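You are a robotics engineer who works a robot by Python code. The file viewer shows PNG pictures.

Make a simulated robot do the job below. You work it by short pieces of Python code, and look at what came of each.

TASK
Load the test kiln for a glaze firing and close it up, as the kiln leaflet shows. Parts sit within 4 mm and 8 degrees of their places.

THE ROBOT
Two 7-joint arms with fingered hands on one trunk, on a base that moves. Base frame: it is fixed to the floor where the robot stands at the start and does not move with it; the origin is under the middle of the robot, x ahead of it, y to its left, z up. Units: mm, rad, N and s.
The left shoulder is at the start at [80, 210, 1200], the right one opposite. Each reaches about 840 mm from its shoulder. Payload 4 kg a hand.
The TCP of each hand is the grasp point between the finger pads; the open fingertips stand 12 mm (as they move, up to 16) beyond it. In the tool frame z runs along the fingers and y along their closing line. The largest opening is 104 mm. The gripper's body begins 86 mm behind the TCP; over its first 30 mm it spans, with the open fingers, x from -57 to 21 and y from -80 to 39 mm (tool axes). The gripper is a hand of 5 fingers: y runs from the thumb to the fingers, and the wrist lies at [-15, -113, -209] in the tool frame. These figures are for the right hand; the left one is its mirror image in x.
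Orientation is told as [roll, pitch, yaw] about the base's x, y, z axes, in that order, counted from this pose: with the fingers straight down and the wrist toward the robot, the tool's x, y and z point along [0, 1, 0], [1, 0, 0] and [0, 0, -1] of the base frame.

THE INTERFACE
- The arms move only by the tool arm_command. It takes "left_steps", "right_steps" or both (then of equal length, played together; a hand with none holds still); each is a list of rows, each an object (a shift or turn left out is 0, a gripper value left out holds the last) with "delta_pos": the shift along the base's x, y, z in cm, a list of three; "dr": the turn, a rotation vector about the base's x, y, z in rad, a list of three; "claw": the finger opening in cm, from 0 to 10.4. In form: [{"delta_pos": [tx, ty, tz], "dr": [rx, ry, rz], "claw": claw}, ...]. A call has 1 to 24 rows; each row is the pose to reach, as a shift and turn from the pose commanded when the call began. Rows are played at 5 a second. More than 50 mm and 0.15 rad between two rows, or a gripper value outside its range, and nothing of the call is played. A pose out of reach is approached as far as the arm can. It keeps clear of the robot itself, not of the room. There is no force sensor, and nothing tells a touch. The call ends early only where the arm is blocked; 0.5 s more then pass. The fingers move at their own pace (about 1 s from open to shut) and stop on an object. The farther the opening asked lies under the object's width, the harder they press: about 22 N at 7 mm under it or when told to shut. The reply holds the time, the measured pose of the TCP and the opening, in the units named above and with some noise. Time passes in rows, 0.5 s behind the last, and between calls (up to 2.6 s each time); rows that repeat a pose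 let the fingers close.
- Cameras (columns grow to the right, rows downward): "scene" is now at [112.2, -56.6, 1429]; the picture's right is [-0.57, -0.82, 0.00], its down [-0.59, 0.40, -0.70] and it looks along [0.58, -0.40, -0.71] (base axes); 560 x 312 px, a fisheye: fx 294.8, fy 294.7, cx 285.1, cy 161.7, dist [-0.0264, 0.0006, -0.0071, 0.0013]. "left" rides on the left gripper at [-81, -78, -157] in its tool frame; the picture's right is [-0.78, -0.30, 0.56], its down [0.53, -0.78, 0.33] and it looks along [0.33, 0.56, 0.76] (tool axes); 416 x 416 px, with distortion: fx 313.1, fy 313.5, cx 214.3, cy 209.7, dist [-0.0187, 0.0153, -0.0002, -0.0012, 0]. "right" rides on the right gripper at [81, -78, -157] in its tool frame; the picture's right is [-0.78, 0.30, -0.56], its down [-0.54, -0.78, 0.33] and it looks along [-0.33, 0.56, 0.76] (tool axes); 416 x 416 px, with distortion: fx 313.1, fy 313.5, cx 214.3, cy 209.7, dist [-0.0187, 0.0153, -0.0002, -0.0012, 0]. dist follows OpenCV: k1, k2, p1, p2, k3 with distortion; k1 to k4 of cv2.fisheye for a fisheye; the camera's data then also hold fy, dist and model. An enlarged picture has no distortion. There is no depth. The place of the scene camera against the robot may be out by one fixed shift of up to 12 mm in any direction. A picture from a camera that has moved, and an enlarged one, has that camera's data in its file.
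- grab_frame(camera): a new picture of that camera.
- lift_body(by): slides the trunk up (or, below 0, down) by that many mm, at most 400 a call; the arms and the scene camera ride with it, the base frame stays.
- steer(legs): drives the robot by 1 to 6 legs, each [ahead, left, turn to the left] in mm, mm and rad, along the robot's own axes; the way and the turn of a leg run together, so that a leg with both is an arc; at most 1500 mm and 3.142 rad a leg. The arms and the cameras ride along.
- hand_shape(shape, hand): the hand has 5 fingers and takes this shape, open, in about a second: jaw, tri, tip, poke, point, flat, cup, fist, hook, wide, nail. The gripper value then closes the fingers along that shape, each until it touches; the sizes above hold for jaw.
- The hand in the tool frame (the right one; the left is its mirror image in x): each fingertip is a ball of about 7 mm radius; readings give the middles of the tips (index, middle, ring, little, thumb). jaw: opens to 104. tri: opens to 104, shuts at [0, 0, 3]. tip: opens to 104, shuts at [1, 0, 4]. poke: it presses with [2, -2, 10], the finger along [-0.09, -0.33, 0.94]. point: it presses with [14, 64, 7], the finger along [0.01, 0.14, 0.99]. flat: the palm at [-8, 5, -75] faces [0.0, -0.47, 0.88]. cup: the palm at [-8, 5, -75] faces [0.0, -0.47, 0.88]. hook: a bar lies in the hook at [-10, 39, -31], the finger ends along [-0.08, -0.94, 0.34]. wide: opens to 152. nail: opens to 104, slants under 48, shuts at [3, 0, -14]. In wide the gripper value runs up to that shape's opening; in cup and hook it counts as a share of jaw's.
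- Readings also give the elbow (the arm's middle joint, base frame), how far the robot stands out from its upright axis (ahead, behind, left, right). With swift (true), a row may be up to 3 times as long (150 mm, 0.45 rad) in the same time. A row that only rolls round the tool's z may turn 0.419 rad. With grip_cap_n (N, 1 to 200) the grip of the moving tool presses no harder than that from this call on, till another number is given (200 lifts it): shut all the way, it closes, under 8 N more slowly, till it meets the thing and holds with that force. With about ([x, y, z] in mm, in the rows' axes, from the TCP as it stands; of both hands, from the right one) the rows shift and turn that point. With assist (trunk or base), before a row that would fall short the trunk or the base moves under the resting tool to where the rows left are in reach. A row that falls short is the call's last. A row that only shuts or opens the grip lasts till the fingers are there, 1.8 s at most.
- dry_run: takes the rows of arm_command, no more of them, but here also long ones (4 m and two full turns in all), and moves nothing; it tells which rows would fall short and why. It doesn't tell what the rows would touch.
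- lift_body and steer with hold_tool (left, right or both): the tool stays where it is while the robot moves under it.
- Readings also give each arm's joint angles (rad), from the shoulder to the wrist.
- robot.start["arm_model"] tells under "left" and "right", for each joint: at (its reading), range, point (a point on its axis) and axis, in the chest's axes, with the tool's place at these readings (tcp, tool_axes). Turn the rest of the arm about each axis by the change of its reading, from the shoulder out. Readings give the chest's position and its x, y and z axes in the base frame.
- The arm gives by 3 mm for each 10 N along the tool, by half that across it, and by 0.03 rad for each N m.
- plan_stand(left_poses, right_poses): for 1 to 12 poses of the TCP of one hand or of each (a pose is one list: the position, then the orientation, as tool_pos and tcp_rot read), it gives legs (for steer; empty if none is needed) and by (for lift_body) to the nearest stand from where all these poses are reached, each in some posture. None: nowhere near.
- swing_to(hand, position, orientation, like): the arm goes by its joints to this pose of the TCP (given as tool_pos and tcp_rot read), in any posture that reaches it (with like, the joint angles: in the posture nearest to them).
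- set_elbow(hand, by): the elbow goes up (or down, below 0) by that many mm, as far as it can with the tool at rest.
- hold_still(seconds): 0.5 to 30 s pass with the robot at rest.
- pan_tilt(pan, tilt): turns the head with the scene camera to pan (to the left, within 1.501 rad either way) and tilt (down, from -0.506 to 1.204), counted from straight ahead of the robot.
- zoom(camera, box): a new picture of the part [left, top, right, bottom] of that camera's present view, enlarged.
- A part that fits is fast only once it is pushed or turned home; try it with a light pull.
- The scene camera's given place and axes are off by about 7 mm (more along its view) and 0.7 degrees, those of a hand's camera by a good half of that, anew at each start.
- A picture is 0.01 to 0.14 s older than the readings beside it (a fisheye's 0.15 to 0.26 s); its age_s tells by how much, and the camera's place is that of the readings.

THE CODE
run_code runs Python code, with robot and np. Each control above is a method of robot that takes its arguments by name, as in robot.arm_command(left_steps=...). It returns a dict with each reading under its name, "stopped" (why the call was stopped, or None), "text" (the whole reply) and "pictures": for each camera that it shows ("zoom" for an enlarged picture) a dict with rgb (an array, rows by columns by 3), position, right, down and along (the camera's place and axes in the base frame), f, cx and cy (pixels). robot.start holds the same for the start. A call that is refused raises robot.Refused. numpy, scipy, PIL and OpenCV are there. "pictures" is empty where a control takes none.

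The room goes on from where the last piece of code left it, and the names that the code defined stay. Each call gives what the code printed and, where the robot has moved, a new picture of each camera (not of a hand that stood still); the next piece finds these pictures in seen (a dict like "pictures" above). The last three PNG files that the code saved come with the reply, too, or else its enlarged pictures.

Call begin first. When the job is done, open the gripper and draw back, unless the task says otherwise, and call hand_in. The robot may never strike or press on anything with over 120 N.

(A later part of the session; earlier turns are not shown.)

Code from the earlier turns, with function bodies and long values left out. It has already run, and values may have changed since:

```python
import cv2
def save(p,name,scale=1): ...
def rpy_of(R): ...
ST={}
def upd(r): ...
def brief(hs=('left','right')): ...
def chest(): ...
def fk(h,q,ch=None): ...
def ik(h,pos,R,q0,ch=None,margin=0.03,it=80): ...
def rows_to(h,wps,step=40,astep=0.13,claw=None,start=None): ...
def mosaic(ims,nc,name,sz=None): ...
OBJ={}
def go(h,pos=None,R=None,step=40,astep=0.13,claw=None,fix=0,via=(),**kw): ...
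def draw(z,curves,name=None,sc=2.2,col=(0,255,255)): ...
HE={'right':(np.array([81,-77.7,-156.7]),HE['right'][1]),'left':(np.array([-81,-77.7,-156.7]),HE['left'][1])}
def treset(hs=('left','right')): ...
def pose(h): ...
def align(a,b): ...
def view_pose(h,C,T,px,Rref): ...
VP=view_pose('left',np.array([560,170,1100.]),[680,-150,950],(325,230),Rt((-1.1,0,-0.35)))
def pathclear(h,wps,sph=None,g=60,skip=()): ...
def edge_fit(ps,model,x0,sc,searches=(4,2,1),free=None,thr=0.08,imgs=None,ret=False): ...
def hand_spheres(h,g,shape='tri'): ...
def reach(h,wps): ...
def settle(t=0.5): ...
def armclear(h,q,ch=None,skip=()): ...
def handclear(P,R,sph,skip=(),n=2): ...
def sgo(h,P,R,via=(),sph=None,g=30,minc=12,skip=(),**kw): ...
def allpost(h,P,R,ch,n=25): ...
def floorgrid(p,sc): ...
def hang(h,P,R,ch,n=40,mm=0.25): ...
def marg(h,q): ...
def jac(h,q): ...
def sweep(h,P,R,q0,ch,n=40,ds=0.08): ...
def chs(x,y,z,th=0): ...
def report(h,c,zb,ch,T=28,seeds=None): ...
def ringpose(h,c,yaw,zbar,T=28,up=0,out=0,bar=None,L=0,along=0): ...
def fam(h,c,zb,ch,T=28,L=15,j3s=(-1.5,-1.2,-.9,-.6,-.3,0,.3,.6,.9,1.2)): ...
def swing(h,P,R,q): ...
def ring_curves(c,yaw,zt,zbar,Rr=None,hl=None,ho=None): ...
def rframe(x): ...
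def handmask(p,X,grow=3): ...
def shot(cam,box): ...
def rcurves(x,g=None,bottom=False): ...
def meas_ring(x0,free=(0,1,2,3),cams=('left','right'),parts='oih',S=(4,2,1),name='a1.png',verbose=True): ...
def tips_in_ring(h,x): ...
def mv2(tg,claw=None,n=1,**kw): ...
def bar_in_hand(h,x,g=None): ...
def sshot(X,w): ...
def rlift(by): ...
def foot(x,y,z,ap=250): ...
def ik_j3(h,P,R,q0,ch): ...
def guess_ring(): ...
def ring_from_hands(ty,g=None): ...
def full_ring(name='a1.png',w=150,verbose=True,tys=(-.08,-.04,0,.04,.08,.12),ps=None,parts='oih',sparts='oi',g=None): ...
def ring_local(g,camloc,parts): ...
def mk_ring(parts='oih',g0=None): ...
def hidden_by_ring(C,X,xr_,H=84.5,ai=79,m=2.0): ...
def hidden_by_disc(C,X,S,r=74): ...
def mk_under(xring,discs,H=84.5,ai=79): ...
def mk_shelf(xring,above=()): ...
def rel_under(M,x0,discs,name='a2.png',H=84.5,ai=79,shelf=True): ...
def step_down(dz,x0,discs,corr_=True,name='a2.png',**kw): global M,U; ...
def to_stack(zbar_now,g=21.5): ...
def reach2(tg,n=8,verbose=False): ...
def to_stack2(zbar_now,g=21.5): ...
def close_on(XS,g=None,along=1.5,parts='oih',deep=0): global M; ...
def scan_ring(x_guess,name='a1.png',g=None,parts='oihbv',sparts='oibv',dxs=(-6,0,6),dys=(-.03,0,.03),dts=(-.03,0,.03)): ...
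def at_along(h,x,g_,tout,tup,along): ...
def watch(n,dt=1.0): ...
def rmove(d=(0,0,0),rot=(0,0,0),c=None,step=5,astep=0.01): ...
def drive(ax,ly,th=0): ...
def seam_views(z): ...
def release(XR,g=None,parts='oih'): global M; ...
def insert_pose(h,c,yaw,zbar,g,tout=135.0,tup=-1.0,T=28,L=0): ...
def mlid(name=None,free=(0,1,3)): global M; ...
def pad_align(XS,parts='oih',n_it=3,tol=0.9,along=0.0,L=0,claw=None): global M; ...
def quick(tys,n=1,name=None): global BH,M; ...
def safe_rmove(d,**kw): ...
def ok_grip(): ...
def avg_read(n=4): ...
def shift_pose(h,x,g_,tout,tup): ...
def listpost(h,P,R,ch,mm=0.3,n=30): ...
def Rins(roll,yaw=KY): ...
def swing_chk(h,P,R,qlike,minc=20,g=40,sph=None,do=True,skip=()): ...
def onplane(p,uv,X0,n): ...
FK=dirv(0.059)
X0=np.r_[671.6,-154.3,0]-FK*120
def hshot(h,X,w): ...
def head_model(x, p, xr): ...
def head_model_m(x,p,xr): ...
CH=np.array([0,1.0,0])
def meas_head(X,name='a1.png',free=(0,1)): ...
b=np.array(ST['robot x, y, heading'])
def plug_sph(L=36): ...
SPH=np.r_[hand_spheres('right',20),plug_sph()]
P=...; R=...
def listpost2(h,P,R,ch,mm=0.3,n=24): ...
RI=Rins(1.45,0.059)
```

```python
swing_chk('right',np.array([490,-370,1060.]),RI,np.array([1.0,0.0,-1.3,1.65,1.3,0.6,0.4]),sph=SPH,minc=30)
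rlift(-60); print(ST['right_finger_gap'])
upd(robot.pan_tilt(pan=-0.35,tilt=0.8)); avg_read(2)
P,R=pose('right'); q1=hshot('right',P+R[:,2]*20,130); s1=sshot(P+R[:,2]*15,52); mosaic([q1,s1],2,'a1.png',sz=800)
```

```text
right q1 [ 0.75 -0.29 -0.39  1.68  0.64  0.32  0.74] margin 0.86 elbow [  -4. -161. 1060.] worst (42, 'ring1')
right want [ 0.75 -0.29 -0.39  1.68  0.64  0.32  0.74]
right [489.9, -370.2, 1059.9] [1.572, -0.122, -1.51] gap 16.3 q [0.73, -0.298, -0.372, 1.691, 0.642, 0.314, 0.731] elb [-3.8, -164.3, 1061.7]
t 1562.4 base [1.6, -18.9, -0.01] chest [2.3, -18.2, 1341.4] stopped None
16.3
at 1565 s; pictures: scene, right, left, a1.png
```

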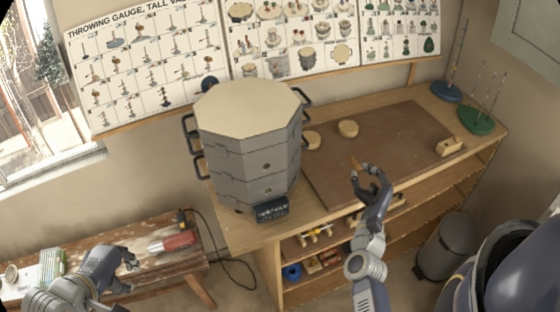

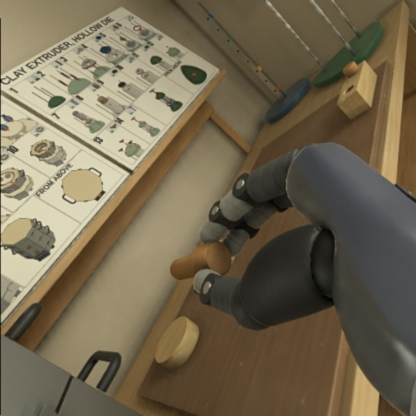

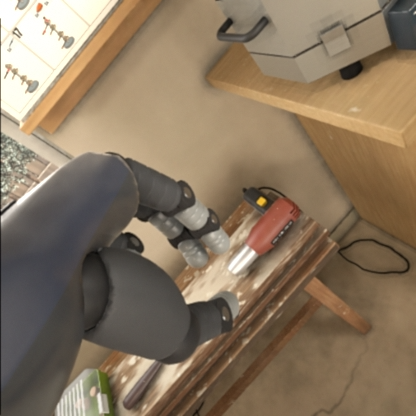

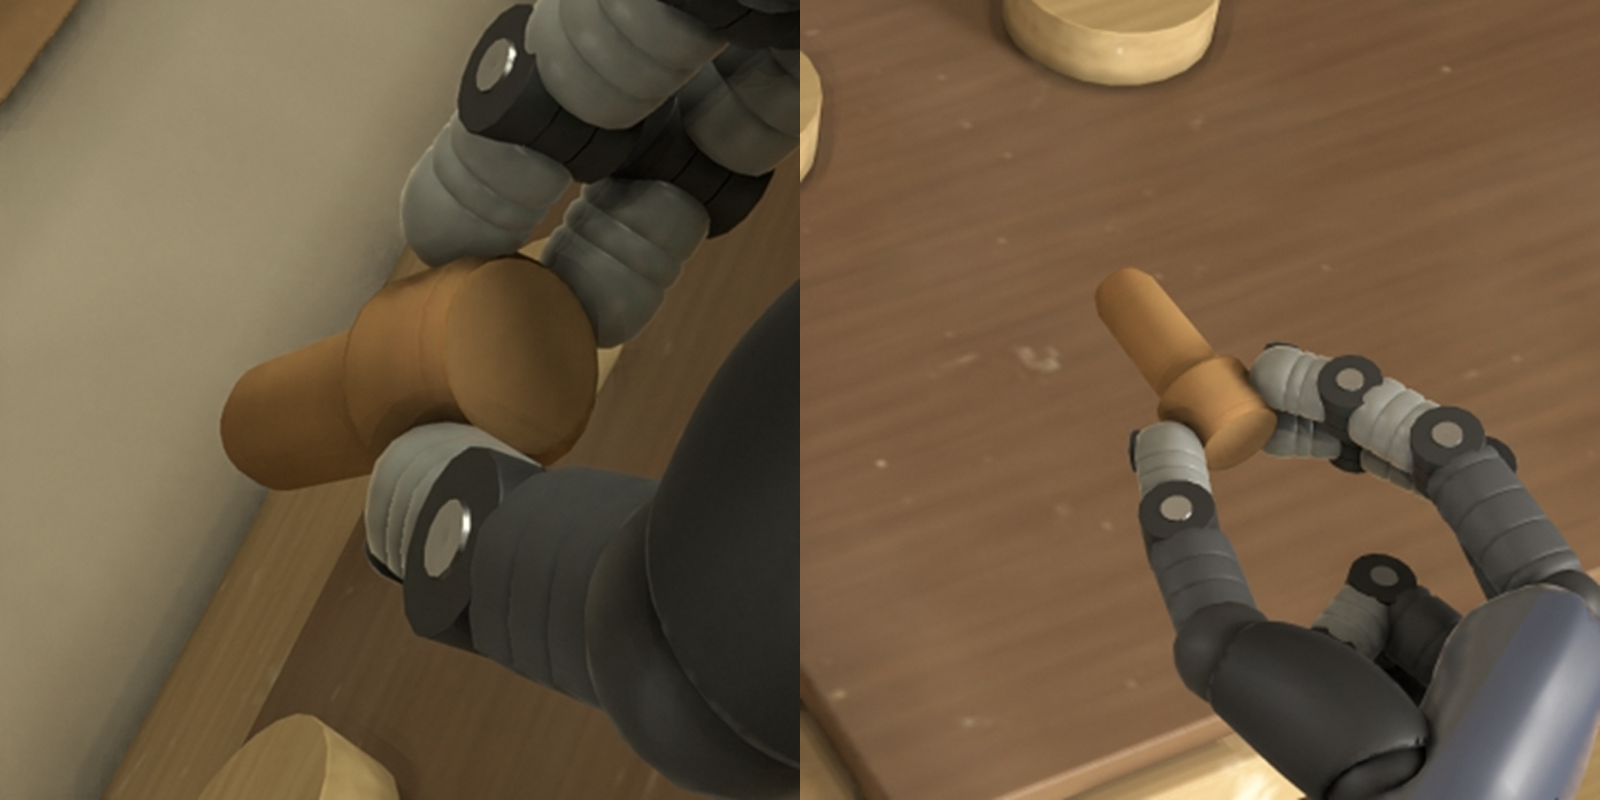

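```python
import inspect
upd(robot.hold_still(seconds=0.5)); brief()
p=shot('right',[0,0,416,416]); q=shot('scene',[124,0,436,312]); mosaic([p,q],2,'a1.png',700)
```

```text
left [391.0, 174.8, 1001.8] [-0.004, -0.2, -0.323] gap 20.9 q [1.813, 0.709, -1.89, 2.337, 0.578, -1.126, 0.192] elb [16.0, 380.7, 1057.0]
right [491.0, -370.6, 999.1] [1.57, -0.122, -1.508] gap 16.3 q [0.73, -0.297, -0.372, 1.689, 0.639, 0.312, 0.735] elb [-7.8, -164.7, 997.9]
t 1566.0 base [1.6, -18.9, -0.01] chest [1.2, -17.2, 1280.9] stopped None
at 1566 s; pictures: scene, a1.png
```

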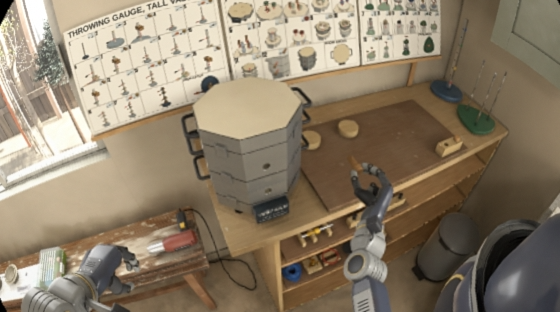

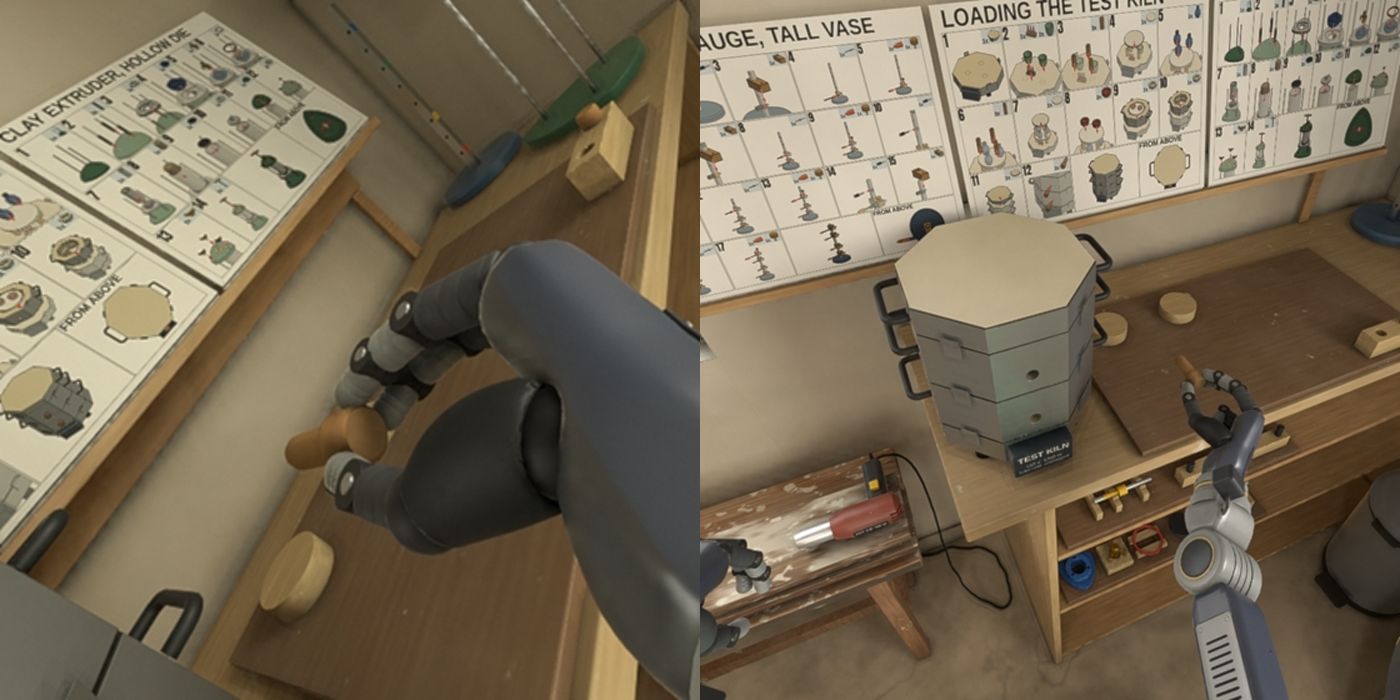

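```python
sph=np.vstack([hand_spheres('right',20),plug_sph()])
Pp=np.array([475,-166.5,952.])
via=[(np.array([470,-260,985.]),RI)]
print(reach('right',via+[(Pp,RI)]), pathclear('right',via+[(Pp,RI)],sph=sph))
r=robot.dry_run(right_steps=rows_to('right',via+[(Pp,RI),(Pp+FK*68,RI)],30,0.1)[:24]); print(r['text'])
swing_chk('right',Pp,RI,[0.16,-0.15,-0.73,1.38,1.24,1.23,0.23],sph=sph,do=False)
```

```text
True (25.4, 'ring1')
every row is in reach
right fingertips at the last pose, as now bent (base frame): [[547.0, -176.0, 964.0], [547.0, -179.0, 946.0], [476.0, -165.0, 927.0], [472.0, -166.0, 915.0], [545.0, -147.0, 952.0]]
right q1 [ 0.16 -0.15 -0.74  1.4   1.28  1.21  0.23] margin 0.8 elbow [  14. -230.  987.] worst (7, 'ring1')
at 1566 s; pictures: scene
```

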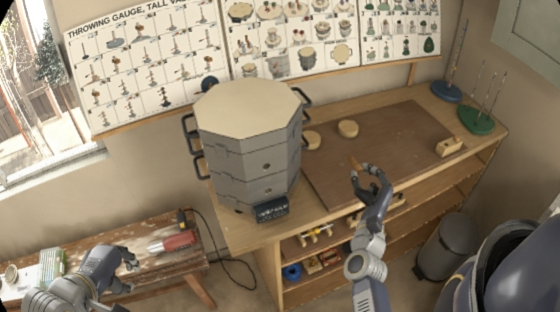

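```python
sgo('right',Pp,RI,via=via,sph=sph,step=25); settle(); avg_read(3); brief()
HL=np.array([551.8,-161.7,949.]); HU=np.array([551.9,-162.2,1035.])
P,R=pose('right')
p=hshot('right',P+FK*45,150); q=sshot(P+FK*45,80); mosaic([p,q],2,'a1.png',700)
```

```text
right path (25.4, 'ring1') arm (231, 'box') elbow [-18.7, -164.4, 1005.8]
left [390.9, 175.2, 1001.7] [-0.004, -0.2, -0.323] gap 20.9 q [1.813, 0.709, -1.892, 2.337, 0.578, -1.126, 0.192] elb [16.0, 380.7, 1057.0]
right [472.2, -165.8, 952.1] [1.567, -0.122, -1.516] gap 16.3 q [0.745, -0.36, -1.033, 1.415, 0.937, 1.012, 0.342] elb [-18.3, -163.0, 1000.1]
t 1570.3 base [1.6, -18.9, -0.01] chest [1.2, -16.7, 1280.9] stopped None
at 1570 s; pictures: scene, right, a1.png
```

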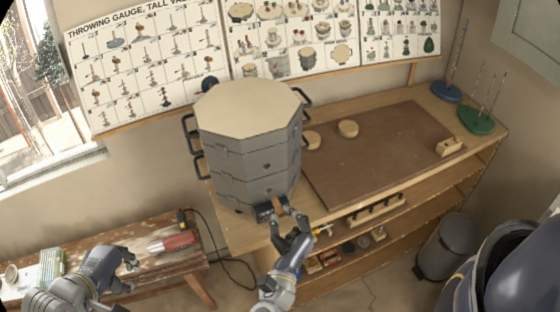

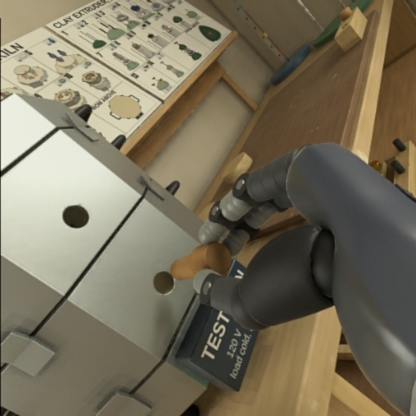

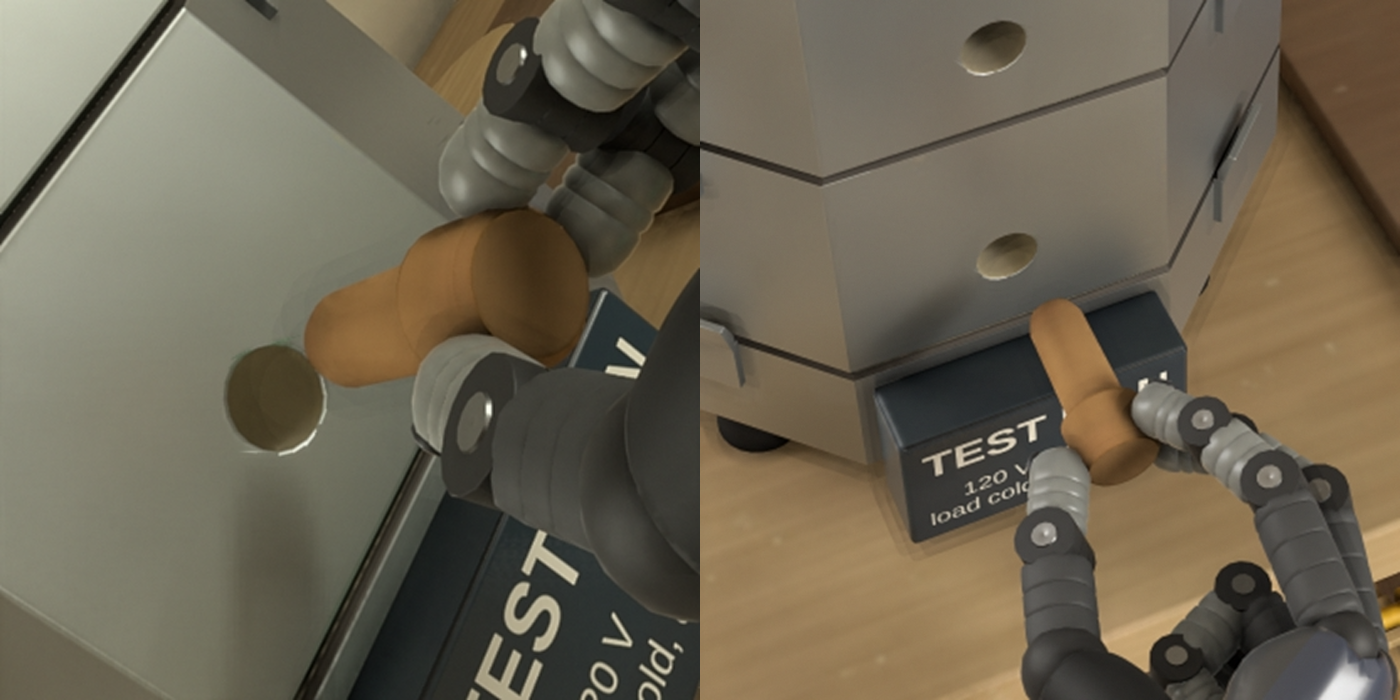

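```python
print(VP[1].round(2), HE['left'][0])
Pl,Rl=pose('left')
T_=np.array([530,-162,952.])
for C_ in [(470,110,990),(440,100,1000),(420,120,1000),(400,100,1020),(450,140,1000)]:
  for nm,Rref in [('VP',VP[1]),('cur',Rl),('h',Rins(-1.45,-1.2)),('h2',Rins(-0.7,-1.2)),('h3',Rins(0,-1.2))]:
    for px in [(335,225),(335,320),(300,100)]:
        Pv,Rv=view_pose('left',np.array(C_,float),T_,px,Rref)
        q,e=ik('left',Pv,Rv,np.array(ST['left_joint angles']))
        if e<1: print(C_,nm,px,Pv.round(0),np.round(rpy_of(Rv),2),round(marg('left',q),2),handclear(Pv,Rv,hand_spheres('left',20))[0],armclear('left',q), fk('left',q)[2][3].round(0))
```

```text
') [ 182.  265. 1006.]
(470, 110, 990) h (335, 320) [562. -46. 923.] [-1.62 -0.08  0.05] 0.27 (2, 'kiln') (207, 'ring1') [ 175.  247. 1000.]
(470, 110, 990) h (300, 100) [461. -43. 874.] [-1.36  0.07 -0.53] 0.76 (57, 'kiln') (207, 'ring1') [ 206.  282. 1022.]
(470, 110, 990) h2 (335, 225) [567. -45. 929.] [-1.06 -0.71 -0.45] 0.31 (0, 'ring1') (174, 'ring1') [ 253.  259. 1043.]
(470, 110, 990) h2 (335, 320) [577. -49. 973.] [-1.41 -0.8  -0.15] 0.04 (-7, 'ring1') (165, 'ring1') [ 259.  239. 1042.]
(470, 110, 990) h2 (300, 100) [541. -26. 873.] [-0.74 -0.47 -0.78] 0.6 (15, 'kiln') (175, 'ring1') [ 261.  281. 1056.]
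(470, 110, 990) h3 (335, 225) [578. -49. 979.] [-0.01 -1.05 -1.41] 0.33 (-5, 'ring1') (154, 'ring1') [ 278.  272. 1067.]
(470, 110, 990) h3 (335, 320) [ 557.  -60. 1017.] [-0.19 -1.29 -1.36] 0.12 (5, 'ring1') (137, 'ring1') [ 293.  247. 1074.]
(470, 110, 990) h3 (300, 100) [596. -21. 925.] [ 0.11 -0.68 -1.38] 0.65 (-9, 'ring1') (166, 'ring1') [ 270.  301. 1072.]
(440, 100, 1000) VP (335, 225) [526. -45. 907.] [-1.34 -0.23 -0.12] 0.58 (24, 'kiln') (218, 'ring1') [ 161.  268. 1000.]
(440, 100, 1000) VP (335, 320) [557. -42. 942.] [-1.54 -0.31  0.11] 0.2 (15, 'ring1') (211, 'ring1') [160. 250. 996.]
(440, 100, 1000) VP (300, 100) [470. -40. 871.] [-1.17 -0.09 -0.46] 0.89 (55, 'kiln') (213, 'ring1') [ 181.  291. 1014.]
(440, 100, 1000) cur (335, 225) [559. -40. 943.] [-0.87 -0.81 -0.49] 0.42 (11, 'ring1') (185, 'ring1') [ 216.  280. 1026.]
(440, 100, 1000) cur (335, 320) [563. -47. 985.] [-1.29 -0.9  -0.15] 0.12 (6, 'ring1') (176, 'ring1') [ 220.  261. 1022.]
(440, 100, 1000) cur (300, 100) [549. -17. 892.] [-0.45 -0.56 -0.85] 0.79 (23, 'kiln') (186, 'ring1') [ 229.  311. 1046.]
(440, 100, 1000) h (335, 225) [510. -49. 901.] [-1.44 -0.02 -0.07] 0.72 (34, 'kiln') (229, 'ring1') [137. 262. 993.]
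(440, 100, 1000) h (335, 320) [549. -42. 928.] [-1.58 -0.09  0.16] 0.28 (15, 'kiln') (222, 'kiln') [136. 247. 990.]
(440, 100, 1000) h (300, 100) [446. -50. 879.] [-1.35  0.1  -0.42] 0.94 (70, 'kiln') (225, 'ring1') [ 157.  284. 1004.]
(440, 100, 1000) h2 (335, 225) [553. -40. 932.] [-1.03 -0.68 -0.35] 0.43 (15, 'ring1') (192, 'ring1') [ 205.  277. 1019.]
(440, 100, 1000) h2 (335, 320) [564. -46. 977.] [-1.36 -0.79 -0.07] 0.12 (7, 'ring1') (182, 'ring1') [ 211.  259. 1017.]
(440, 100, 1000) h2 (300, 100) [521. -24. 876.] [-0.76 -0.42 -0.65] 0.81 (31, 'kiln') (194, 'ring1') [ 216.  303. 1035.]
(440, 100, 1000) h3 (335, 225) [565. -45. 981.] [-0.04 -1.01 -1.26] 0.44 (6, 'ring1') (171, 'ring1') [ 237.  293. 1043.]
(440, 100, 1000) h3 (335, 320) [ 546.  -60. 1020.] [-0.21 -1.25 -1.23] 0.21 (13, 'ring1') (154, 'ring1') [ 251.  275. 1046.]
(440, 100, 1000) h3 (300, 100) [577. -13. 926.] [ 0.07 -0.65 -1.23] 0.78 (10, 'ring1') (181, 'ring1') [ 238.  325. 1060.]
(420, 120, 1000) VP (335, 225) [513. -23. 909.] [-1.35 -0.25 -0.08] 0.63 (51, 'kiln') (246, 'ring1') [133. 271. 995.]
(420, 120, 1000) VP (335, 320) [544. -17. 945.] [-1.55 -0.33  0.16] 0.19 (41, 'ring1') (238, 'ring1') [136. 260. 992.]
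(420, 120, 1000) VP (300, 100) [457. -20. 873.] [-1.17 -0.1  -0.42] 0.92 (79, 'kiln') (243, 'ring1') [ 152.  298. 1008.]
(420, 120, 1000) cur (335, 225) [546. -16. 948.] [-0.85 -0.84 -0.47] 0.44 (36, 'ring1') (215, 'ring1') [ 190.  294. 1018.]
(420, 120, 1000) cur (335, 320) [549. -23. 990.] [-1.28 -0.94 -0.12] 0.14 (34, 'ring1') (204, 'ring1') [ 195.  277. 1015.]
(420, 120, 1000) cur (300, 100) [536.   7. 895.] [-0.43 -0.58 -0.83] 0.81 (51, 'kiln') (218, 'ring1') [ 202.  329. 1040.]
(420, 120, 1000) h (335, 225) [497. -28. 903.] [-1.45 -0.03 -0.03] 0.75 (59, 'kiln') (257, 'ring1') [110. 265. 990.]
(420, 120, 1000) h (300, 100) [433. -31. 881.] [-1.35  0.09 -0.38] 0.95 (93, 'kiln') (254, 'ring1') [128. 284. 997.]
(420, 120, 1000) h2 (335, 225) [539. -17. 934.] [-1.05 -0.69 -0.3 ] 0.46 (37, 'ring1') (223, 'ring1') [ 177.  288. 1011.]
(420, 120, 1000) h2 (335, 320) [550. -21. 980.] [-1.38 -0.8  -0.02] 0.14 (34, 'ring1') (211, 'ring1') [ 183.  272. 1009.]
(420, 120, 1000) h2 (300, 100) [506.  -2. 878.] [-0.77 -0.42 -0.61] 0.83 (59, 'kiln') (225, 'ring1') [ 188.  317. 1028.]
(420, 120, 1000) h3 (335, 225) [551. -20. 984.] [-0.05 -1.03 -1.21] 0.46 (34, 'ring1') (203, 'ring1') [ 210.  308. 1034.]
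(420, 120, 1000) h3 (335, 320) [ 532.  -35. 1023.] [-0.2  -1.26 -1.2 ] 0.23 (40, 'ring1') (185, 'ring1') [ 223.  293. 1035.]
(420, 120, 1000) h3 (300, 100) [562.  11. 927.] [ 0.05 -0.66 -1.17] 0.79 (36, 'ring1') (213, 'ring1') [ 212.  343. 1054.]
(400, 100, 1020) VP (335, 225) [504. -27. 919.] [-1.27 -0.24 -0.01] 0.86 (56, 'kiln') (253, 'ring1') [ 98. 255. 987.]
(400, 100, 1020) VP (300, 100) [446. -27. 883.] [-1.11 -0.06 -0.34] 0.84 (86, 'kiln') (251, 'ring1') [116. 286. 996.]
(400, 100, 1020) cur (335, 225) [537. -21. 958.] [-0.74 -0.81 -0.47] 0.62 (42, 'ring1') (222, 'ring1') [ 161.  298. 1010.]
(400, 100, 1020) cur (335, 320) [ 540.  -31. 1001.] [-1.12 -0.95 -0.17] 0.3 (35, 'ring1') (209, 'ring1') [ 165.  277. 1004.]
(400, 100, 1020) cur (300, 100) [523.   5. 906.] [-0.38 -0.52 -0.77] 0.99 (57, 'kiln') (225, 'ring1') [ 184.  345. 1042.]
(400, 100, 1020) h (335, 225) [487. -34. 911.] [-1.38 -0.    0.06] 0.1 (66, 'kiln') (266, 'ring1') [ 63. 183. 981.]
(400, 100, 1020) h (335, 320) [525. -23. 940.] [-1.52 -0.1   0.28] 0.03 (49, 'kiln') (255, 'kiln') [ 65. 181. 981.]
(400, 100, 1020) h (300, 100) [420. -42. 892.] [-1.32  0.15 -0.28] 0.69 (101, 'kiln') (263, 'ring1') [ 85. 253. 986.]
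(400, 100, 1020) h2 (335, 225) [528. -21. 942.] [-0.99 -0.63 -0.25] 0.67 (47, 'ring1') (231, 'ring1') [ 142.  286. 1001.]
(400, 100, 1020) h2 (335, 320) [541. -27. 987.] [-1.28 -0.78  0.  ] 0.27 (38, 'ring1') (219, 'ring1') [149. 271. 998.]
(400, 100, 1020) h2 (300, 100) [489.  -7. 887.] [-0.76 -0.34 -0.52] 0.95 (67, 'kiln') (234, 'ring1') [ 158.  323. 1020.]
(400, 100, 1020) h3 (335, 225) [542. -26. 990.] [-0.06 -0.96 -1.11] 0.63 (36, 'ring1') (211, 'ring1') [ 186.  314. 1025.]
(400, 100, 1020) h3 (335, 320) [ 526.  -45. 1029.] [-0.21 -1.19 -1.1 ] 0.37 (37, 'ring1') (193, 'ring1') [ 196.  296. 1022.]
(400, 100, 1020) h3 (300, 100) [547.   9. 935.] [ 0.02 -0.59 -1.07] 0.98 (46, 'ring1') (215, 'ring1') [ 204.  365. 1066.]
(450, 140, 1000) VP (335, 225) [524. -13. 909.] [-1.37 -0.23 -0.18] 0.57 (48, 'kiln') (237, 'ring1') [ 171.  283. 1008.]
(450, 140, 1000) VP (335, 320) [556. -11. 944.] [-1.57 -0.29  0.05] 0.26 (32, 'ring1') (229, 'ring1') [ 167.  265. 1001.]
(450, 140, 1000) VP (300, 100) [470.  -4. 874.] [-1.18 -0.09 -0.53] 0.8 (76, 'kiln') (233, 'ring1') [ 194.  305. 1025.]
(450, 140, 1000) cur (335, 225) [558. -10. 944.] [-0.93 -0.79 -0.51] 0.38 (22, 'ring1') (208, 'ring1') [ 227.  290. 1036.]
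(450, 140, 1000) cur (335, 320) [563. -15. 984.] [-1.35 -0.85 -0.16] 0.12 (25, 'ring1') (199, 'ring1') [ 228.  272. 1030.]
(450, 140, 1000) cur (300, 100) [548.  13. 893.] [-0.49 -0.57 -0.9 ] 0.71 (46, 'ring1') (209, 'ring1') [ 238.  318. 1056.]
(450, 140, 1000) h (335, 225) [510. -16. 904.] [-1.46 -0.03 -0.14] 0.69 (56, 'kiln') (246, 'ring1') [ 148.  278. 1000.]
(450, 140, 1000) h (335, 320) [548. -11. 931.] [-1.6  -0.08  0.09] 0.39 (39, 'kiln') (239, 'ring1') [142. 260. 994.]
(450, 140, 1000) h (300, 100) [446. -12. 881.] [-1.36  0.08 -0.49] 0.86 (90, 'kiln') (243, 'ring1') [ 171.  301. 1014.]
(450, 140, 1000) h2 (335, 225) [553.  -9. 936.] [-1.05 -0.69 -0.42] 0.39 (23, 'ring1') (212, 'ring1') [ 219.  289. 1031.]
(450, 140, 1000) h2 (335, 320) [563. -15. 980.] [-1.39 -0.8  -0.12] 0.12 (24, 'ring1') (202, 'ring1') [ 223.  271. 1027.]
(450, 140, 1000) h2 (300, 100) [525.   9. 880.] [-0.75 -0.44 -0.73] 0.72 (54, 'kiln') (215, 'ring1') [ 229.  313. 1047.]
(450, 140, 1000) h3 (335, 225) [564. -14. 985.] [-0.02 -1.03 -1.35] 0.39 (29, 'ring1') (194, 'ring1') [ 248.  303. 1056.]
(450, 140, 1000) h3 (335, 320) [ 544.  -27. 1024.] [-0.2  -1.27 -1.31] 0.18 (28, 'ring1') (177, 'ring1') [ 262.  284. 1058.]
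(450, 140, 1000) h3 (300, 100) [580.  16. 932.] [ 0.1  -0.67 -1.32] 0.7 (21, 'ring1') (204, 'ring1') [ 243.  332. 1068.]
at 1570 s; pictures: none, as the robot has not moved
```

```python
Pv,Rv=view_pose('left',np.array([445,140,1000.]),T_,(300,110),Rins(-0.7,-1.2))
print(Pv); sgo('left',Pv,Rv,g=21,minc=35,step=25,astep=0.08); treset(('left',)); settle(); avg_read(3); brief()
P,R=pose('right')
l=hshot('left',P+FK*40,130); save(l,'a1.png')
```

```text
[522.162   7.14  883.606]
left path (54.8, 'kiln') arm (220, 'ring1') elbow [218.5, 307.6, 1038.4]
left [521.6, 5.0, 883.1] [-0.779, -0.459, -0.704] gap 20.9 q [0.623, 0.66, -1.166, 0.878, 2.107, -1.038, -1.103] elb [215.9, 306.6, 1037.2]
right [471.8, -166.6, 952.3] [1.567, -0.122, -1.516] gap 17.1 q [0.742, -0.361, -1.03, 1.415, 0.934, 1.012, 0.346] elb [-20.0, -163.6, 1003.3]
t 1574.8 base [1.6, -18.9, -0.01] chest [2.7, -15.7, 1281.2] stopped None
at 1575 s; pictures: scene, left, a1.png
```

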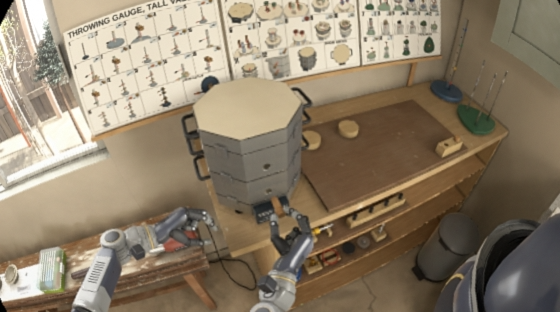

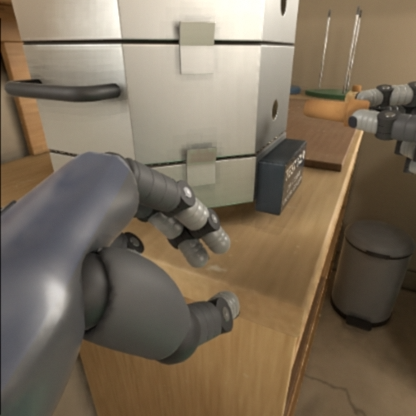

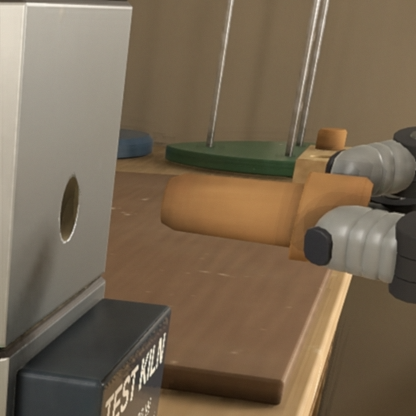

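```python
def axf(yaw,pit):
    a=np.array([np.cos(yaw)*np.cos(pit),np.sin(yaw)*np.cos(pit),np.sin(pit)]); u=np.array([-np.sin(yaw),np.cos(yaw),0]); return a,u,np.cross(a,u)
def circ(C,a,u,w,r,t): return C+r*(np.cos(t)[:,None]*u+np.sin(t)[:,None]*w)
def hole_model(x,p,xr):
    a,u,w=axf(0.059,0); t=np.linspace(0,2*np.pi,48,endpoint=False); C=X0+u*x[0]+w*x[1]+a*x[3]
    O=np.cos(t)[:,None]*u+np.sin(t)[:,None]*w; T=-np.sin(t)[:,None]*u+np.cos(t)[:,None]*w
    return C+x[2]*O,T,O,np.zeros(len(t))
def plug_model(x,p,xr,smax=None):
    S=x[:3]; a,u,w=axf(x[3],x[4]); rs,Ls,rh,Lh,rs2=x[5:10]; X=[];T=[];O=[]
    ar,ur,wr=axf(xr[3],xr[4]); d=p['position']-xr[:3]; du,dw=d@ur,d@wr; a0=np.arctan2(dw,du); dd=np.hypot(du,dw)
    e=lambda t:np.cos(t)*u+np.sin(t)*w
    for s in(-1,1):
        o=e(a0+s*np.arccos(xr[5]/dd))
        for z in np.linspace(5,(xr[6]-5) if smax is None else smax,22): X.append(S+a*z+o*(rs+(rs2-rs)*z/30)); T.append(a); O.append(o)
        o=e(a0+s*np.arccos(xr[7]/dd))
        for z in np.linspace(-xr[8]+3,-2,10): X.append(S+a*z+o*rh); T.append(a); O.append(o)
    for t in a0+np.pi+np.linspace(-1.3,1.3,14): X.append(S-a*(Lh-0.3)+e(t)*(rh-0.5)); T.append(e(t+np.pi/2)); O.append(e(t)-a)
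    if smax is None:
        for t in a0+np.linspace(-1.0,1.0,10): X.append(S+a*Ls+e(t)*(rs2-2)); T.append(e(t+np.pi/2)); O.append(e(t)+a)
    return np.array(X),np.array(T),np.array(O),-np.ones(len(X))
def orange(p):
    im=cv2.GaussianBlur(p['rgb'].astype(np.float32),(0,0),0.8); return np.log((im[...,0]+10)/(im[...,2]+10))
def plug_curves(x):
    S=x[:3]; a,u,w=axf(x[3],x[4]); t=np.linspace(0,2*np.pi,50)
    return [circ(S,a,u,w,x[7],t),circ(S-a*x[8],a,u,w,x[7],t),circ(S+a*(x[6]-4),a,u,w,x[9],t),circ(S+a*x[6],a,u,w,x[9]-2,t),np.array([S-a*x[8],S+a*(x[6]+35)])]
def hole_curve(x): X=hole_model(x,None,x)[0]; return np.vstack([X,X[:1]])
def three(Xc,ws=(70,130,130)):
    avg_read(3); return [sshot(Xc,ws[0]),hshot('right',Xc,ws[1]),hshot('left',Xc,ws[2])]
P,R=pose('right'); ps=three(P+FK*42,(70,130,140))
hs=[]
for p in ps:
    x,i=edge_fit([p],hole_model,[-0.3,949,9.5,0],[1]*4,(4,2,1),free=[0,1,2] if p is not ps[2] else [3,1],thr=0.06); hs.append(x); print(x.round(2),i)
xp0=np.r_[P+R@[0,1,12],0.059,0,8.5,36,11.6,19,8.5]
mosaic([draw(p,plug_curves(xp0)+[hole_curve(h)],sc=1.6) for p,h in zip(ps,hs)],3,'a1.png')
mosaic([np.repeat((np.clip(orange(p)/1.5,0,1)*255).astype(np.uint8)[...,None],3,2) for p in ps],3,'a2.png')
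```

```text
[ -0.07 949.96   9.26   0.  ] (42, 46, [46])
[ -0.27 948.81   9.24   0.  ] (48, 48, [48])
[ -0.3  949.65   9.5   -0.57] (31, 44, [44])
at 1576 s; pictures: scene, a2.png
```

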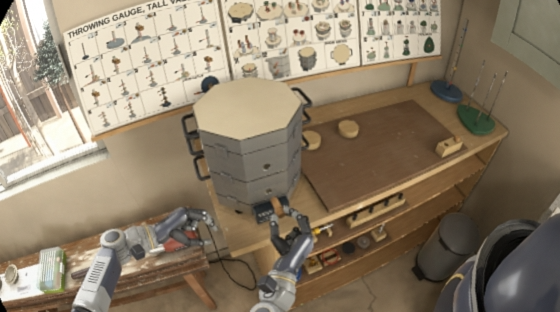

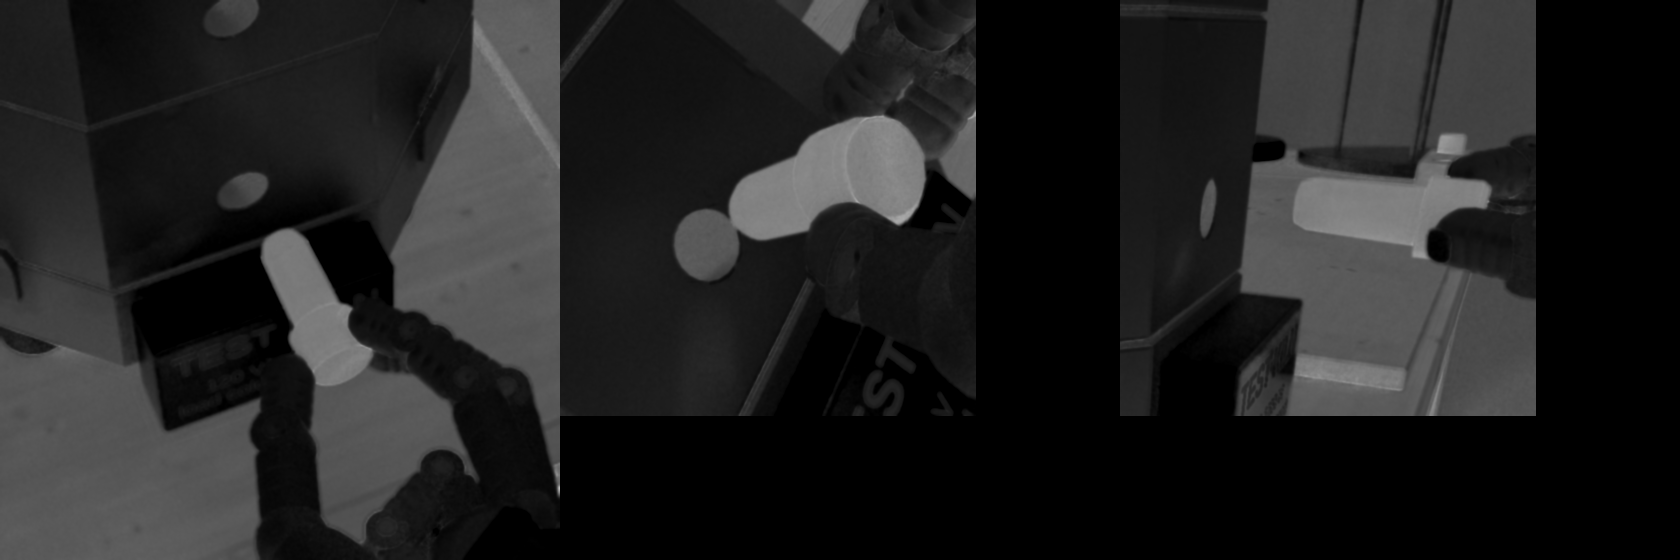

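```python
def tie(ps,hz,hs=None,verbose=True):
    # turn each camera a little so that the hole is seen at its nominal place
    Hn=X0+np.array([0,0,hz]); out=[]
    for k,p in enumerate(ps):
        x,i=edge_fit([p],hole_model,[0,hz,9.25,0],[1]*4,(4,2,1),free=[0,1] if k<2 else [3,1],thr=0.06) if hs is None else (hs[k],None)
        a,u,w=axf(0.059,0); C=X0+u*x[0]+w*x[1]+a*x[3]
        if verbose: print(' hole',x.round(2),i)
        d0=C-p['position']; d1=Hn-p['position']; A=align(d0/np.linalg.norm(d0),d1/np.linalg.norm(d1)); q=dict(p)
        for n in('right','down','along'): q[n]=A@p[n]
        out.append(q)
    return out
def rel(x,hz):
    a,u,w=axf(0.059,0); ap=axf(x[3],x[4])[0]; Hn=X0+np.array([0,0,hz]); B=np.c_[a,u,w]
    print('shoulder',((x[:3]-Hn)@B).round(2),'tip',((x[:3]+ap*x[6]-Hn)@B).round(2),'dyaw,pitch deg',np.degrees([x[3]-0.059,x[4]]).round(2),'dims',x[5:].round(2))
pt=tie(ps,949.3)
xp,i=edge_fit(pt,plug_model,xp0,[1,1,1,.02,.02,1,1,1,1,1],(4,2,1,0.7),thr=0.08,imgs=[orange(p) for p in pt]); print(i); rel(xp,949.3)
P,R=pose('right'); print('in hand S',(R.T@(xp[:3]-P)).round(2),'axis',(R.T@axf(xp[3],xp[4])[0]).round(3))
mosaic([draw(p,plug_curves(xp)+[hole_curve([0,949.3,9.25,0])],sc=1.6) for p in pt],3,'a1.png')
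```

```text
hole [ -0.06 949.98   9.25   0.  ] (42, 46, [46])
 hole [ -0.28 948.82   9.25   0.  ] (48, 48, [48])
 hole [  0.   950.39   9.25  -0.59] (44, 48, [48])
(155, 164, [73, 54, 37])
shoulder [-54.    -2.71   2.67] tip [-27.51  -2.63   4.1 ] dyaw,pitch deg [0.16 3.11] dims [ 8.62 26.53 11.28 25.17  8.21]
in hand S [-0.4   2.17 26.15] axis [ 0.058 -0.     0.998]
at 1576 s; pictures: none, as the robot has not moved
```

View a1.png

```text
The path a1.png is not an absolute path, it should start with `/`. Maybe you meant /a1.png?
```

```python
import os; print(os.getcwd())
mosaic([draw(p,plug_curves(xp)+[hole_curve([0,949.3,9.25,0])],sc=700/p['rgb'].shape[0]) for p in pt],3,'b1.png')
```

```text
/workdir/runs/start0
at 1576 s; pictures: none, as the robot has not moved
```

View /workdir/runs/start0/b1.png

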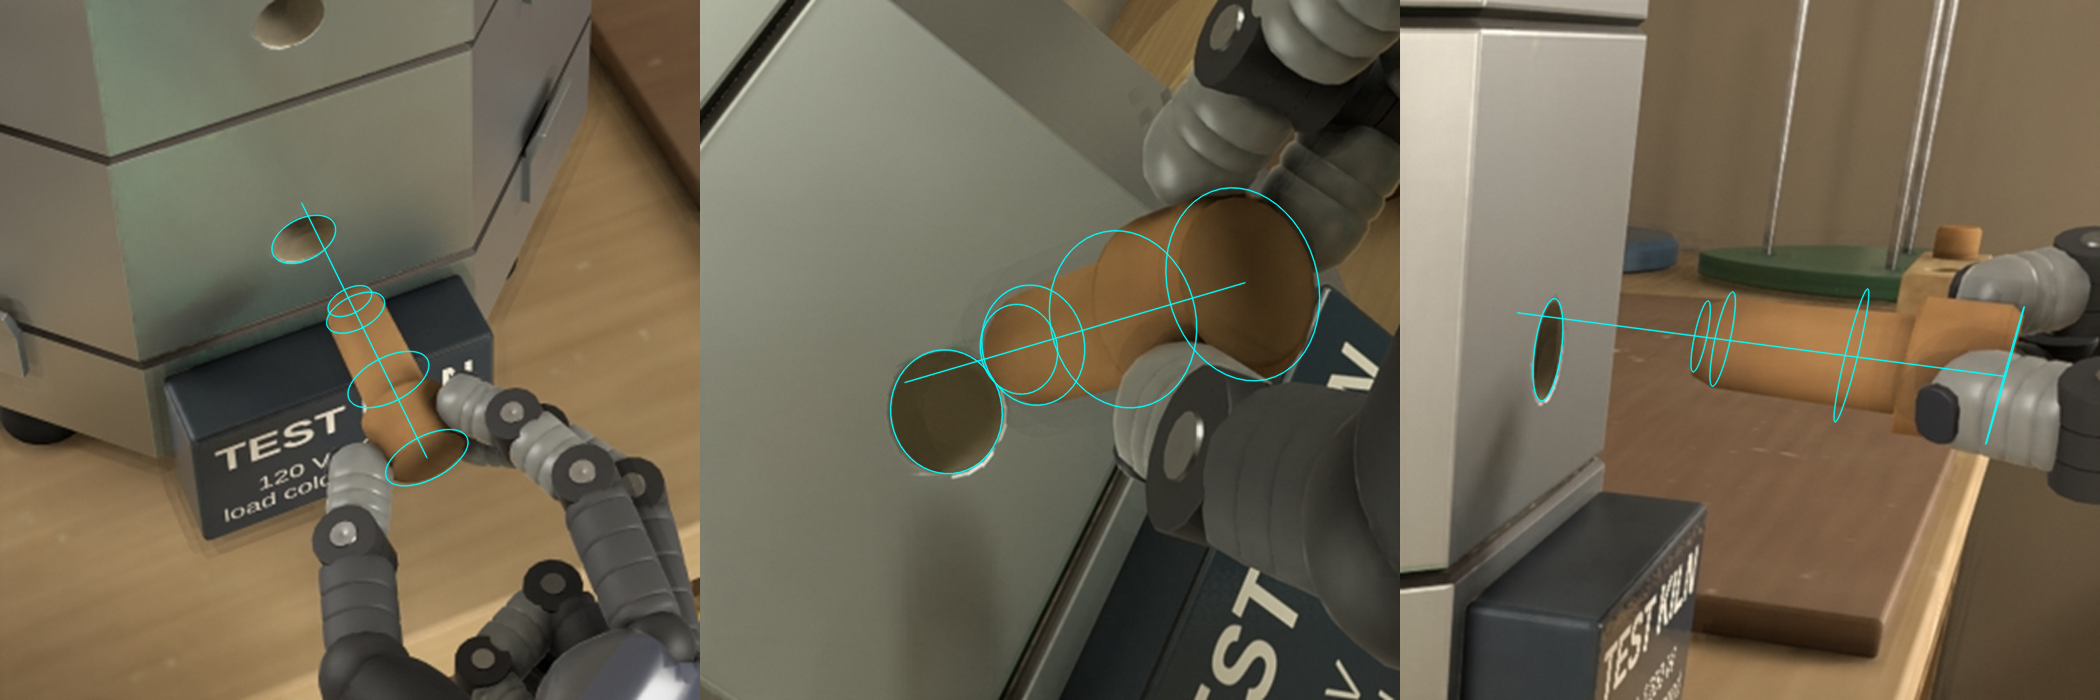

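```python
x1=xp.copy(); ap=axf(xp[3],xp[4])[0]; x1[:3]-=ap*9.5; x1[6]=36; x1[8]=15.7
xp,i=edge_fit(pt,plug_model,x1,[1,1,1,.02,.02,1,1,1,1,1],(2,1,0.7),free=[0,1,2,3,4,5,7,8,9],thr=0.08,imgs=[orange(p) for p in pt]); print(i); rel(xp,949.3)
P,R=pose('right'); PS=R.T@(xp[:3]-P); PA=R.T@axf(xp[3],xp[4])[0]; print('in hand S',PS.round(2),'axis',PA.round(3))
def aim(xp,hz,dist,dz=0.,dy=0.,turn=True):
    # pose of the TCP that brings the shoulder 'dist' before the wall, on the axis
    P,R=pose('right'); ap=axf(xp[3],xp[4])[0]; A=align(ap,FK) if turn else np.eye(3); u=axf(0.059,0)[1]
    S=X0+np.array([0,0,hz+dz])+u*dy-FK*dist
    return S-A@(xp[:3]-P),A@R
def plug_pred():
    P,R=pose('right'); a=R@PA; x=xp.copy(); x[:3]=P+R@PS; x[3]=np.arctan2(a[1],a[0]); x[4]=np.arcsin(a[2]); return x
def meas_plug(hz,name='b1.png',ws=(60,110,110),hs=None,smax=None,free=(0,1,2,3,4)):
    global xp,PS,PA,pt
    x0=plug_pred(); Xc=(x0[:3]+X0+[0,0,hz])/2; ps=three(Xc,ws); pt=tie(ps,hz,hs); x0=plug_pred()
    xp,i=edge_fit(pt,lambda x,p,xr:plug_model(x,p,xr,smax),x0,[1,1,1,.02,.02,1,1,1,1,1],(3,1.5,0.8),free=list(free),thr=0.08,imgs=[orange(p) for p in pt]); print(i); rel(xp,hz)
    P,R=pose('right'); PS=R.T@(xp[:3]-P); PA=R.T@axf(xp[3],xp[4])[0]; print('in hand S',PS.round(2),'axis',PA.round(3),'gap',ST['right_finger_gap'])
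    mosaic([draw(p,plug_curves(xp)+[hole_curve([0,hz,9.25,0])],sc=660/p['rgb'].shape[0]) for p in pt],3,name)
Pn,Rn=aim(xp,949.3,48); print(Pn, handclear(Pn,Rn,hand_spheres('right',17),n=4), handclear(Pn+FK*48,Rn,hand_spheres('right',17),n=4))
```

```text
(163, 174, [70, 53, 51])
shoulder [-63.43  -2.84   1.97] tip [-27.49  -2.72   3.96] dyaw,pitch deg [0.19 3.17] dims [ 8.52 36.   11.42 15.44  8.29]
in hand S [-1.14  2.25 16.72] axis [ 0.059 -0.001  0.998]
[ 487.151 -162.685  951.14 ] [(42, 'box'), (50, 'kiln'), (50, 'ring1'), (83, 'bench')] [(3, 'ring1'), (17, 'kiln'), (24, 'box'), (53, 'bench')]
at 1576 s; pictures: none, as the robot has not moved
```

```python
Pn,Rn=aim(xp,949.3,46); go('right',Pn,Rn,step=8,astep=0.03); settle(); meas_plug(949.3)
```

```text
hole [  0.07 950.13   9.25   0.  ] (38, 41, [41])
 hole [  0.19 949.21   9.25   0.  ] (24, 34, [34])
 hole [  0.   949.95   9.25  -0.63] (45, 48, [48])
(149, 186, [67, 55, 64])
shoulder [-45.5    1.44   1.09] tip [-9.51  0.37  0.93] dyaw,pitch deg [-1.71 -0.26] dims [ 8.52 36.   11.42 15.44  8.29]
in hand S [-0.85  2.15 15.68] axis [0.05  0.029 0.998] gap 16.9
at 1578 s; pictures: scene, right, b1.png
```

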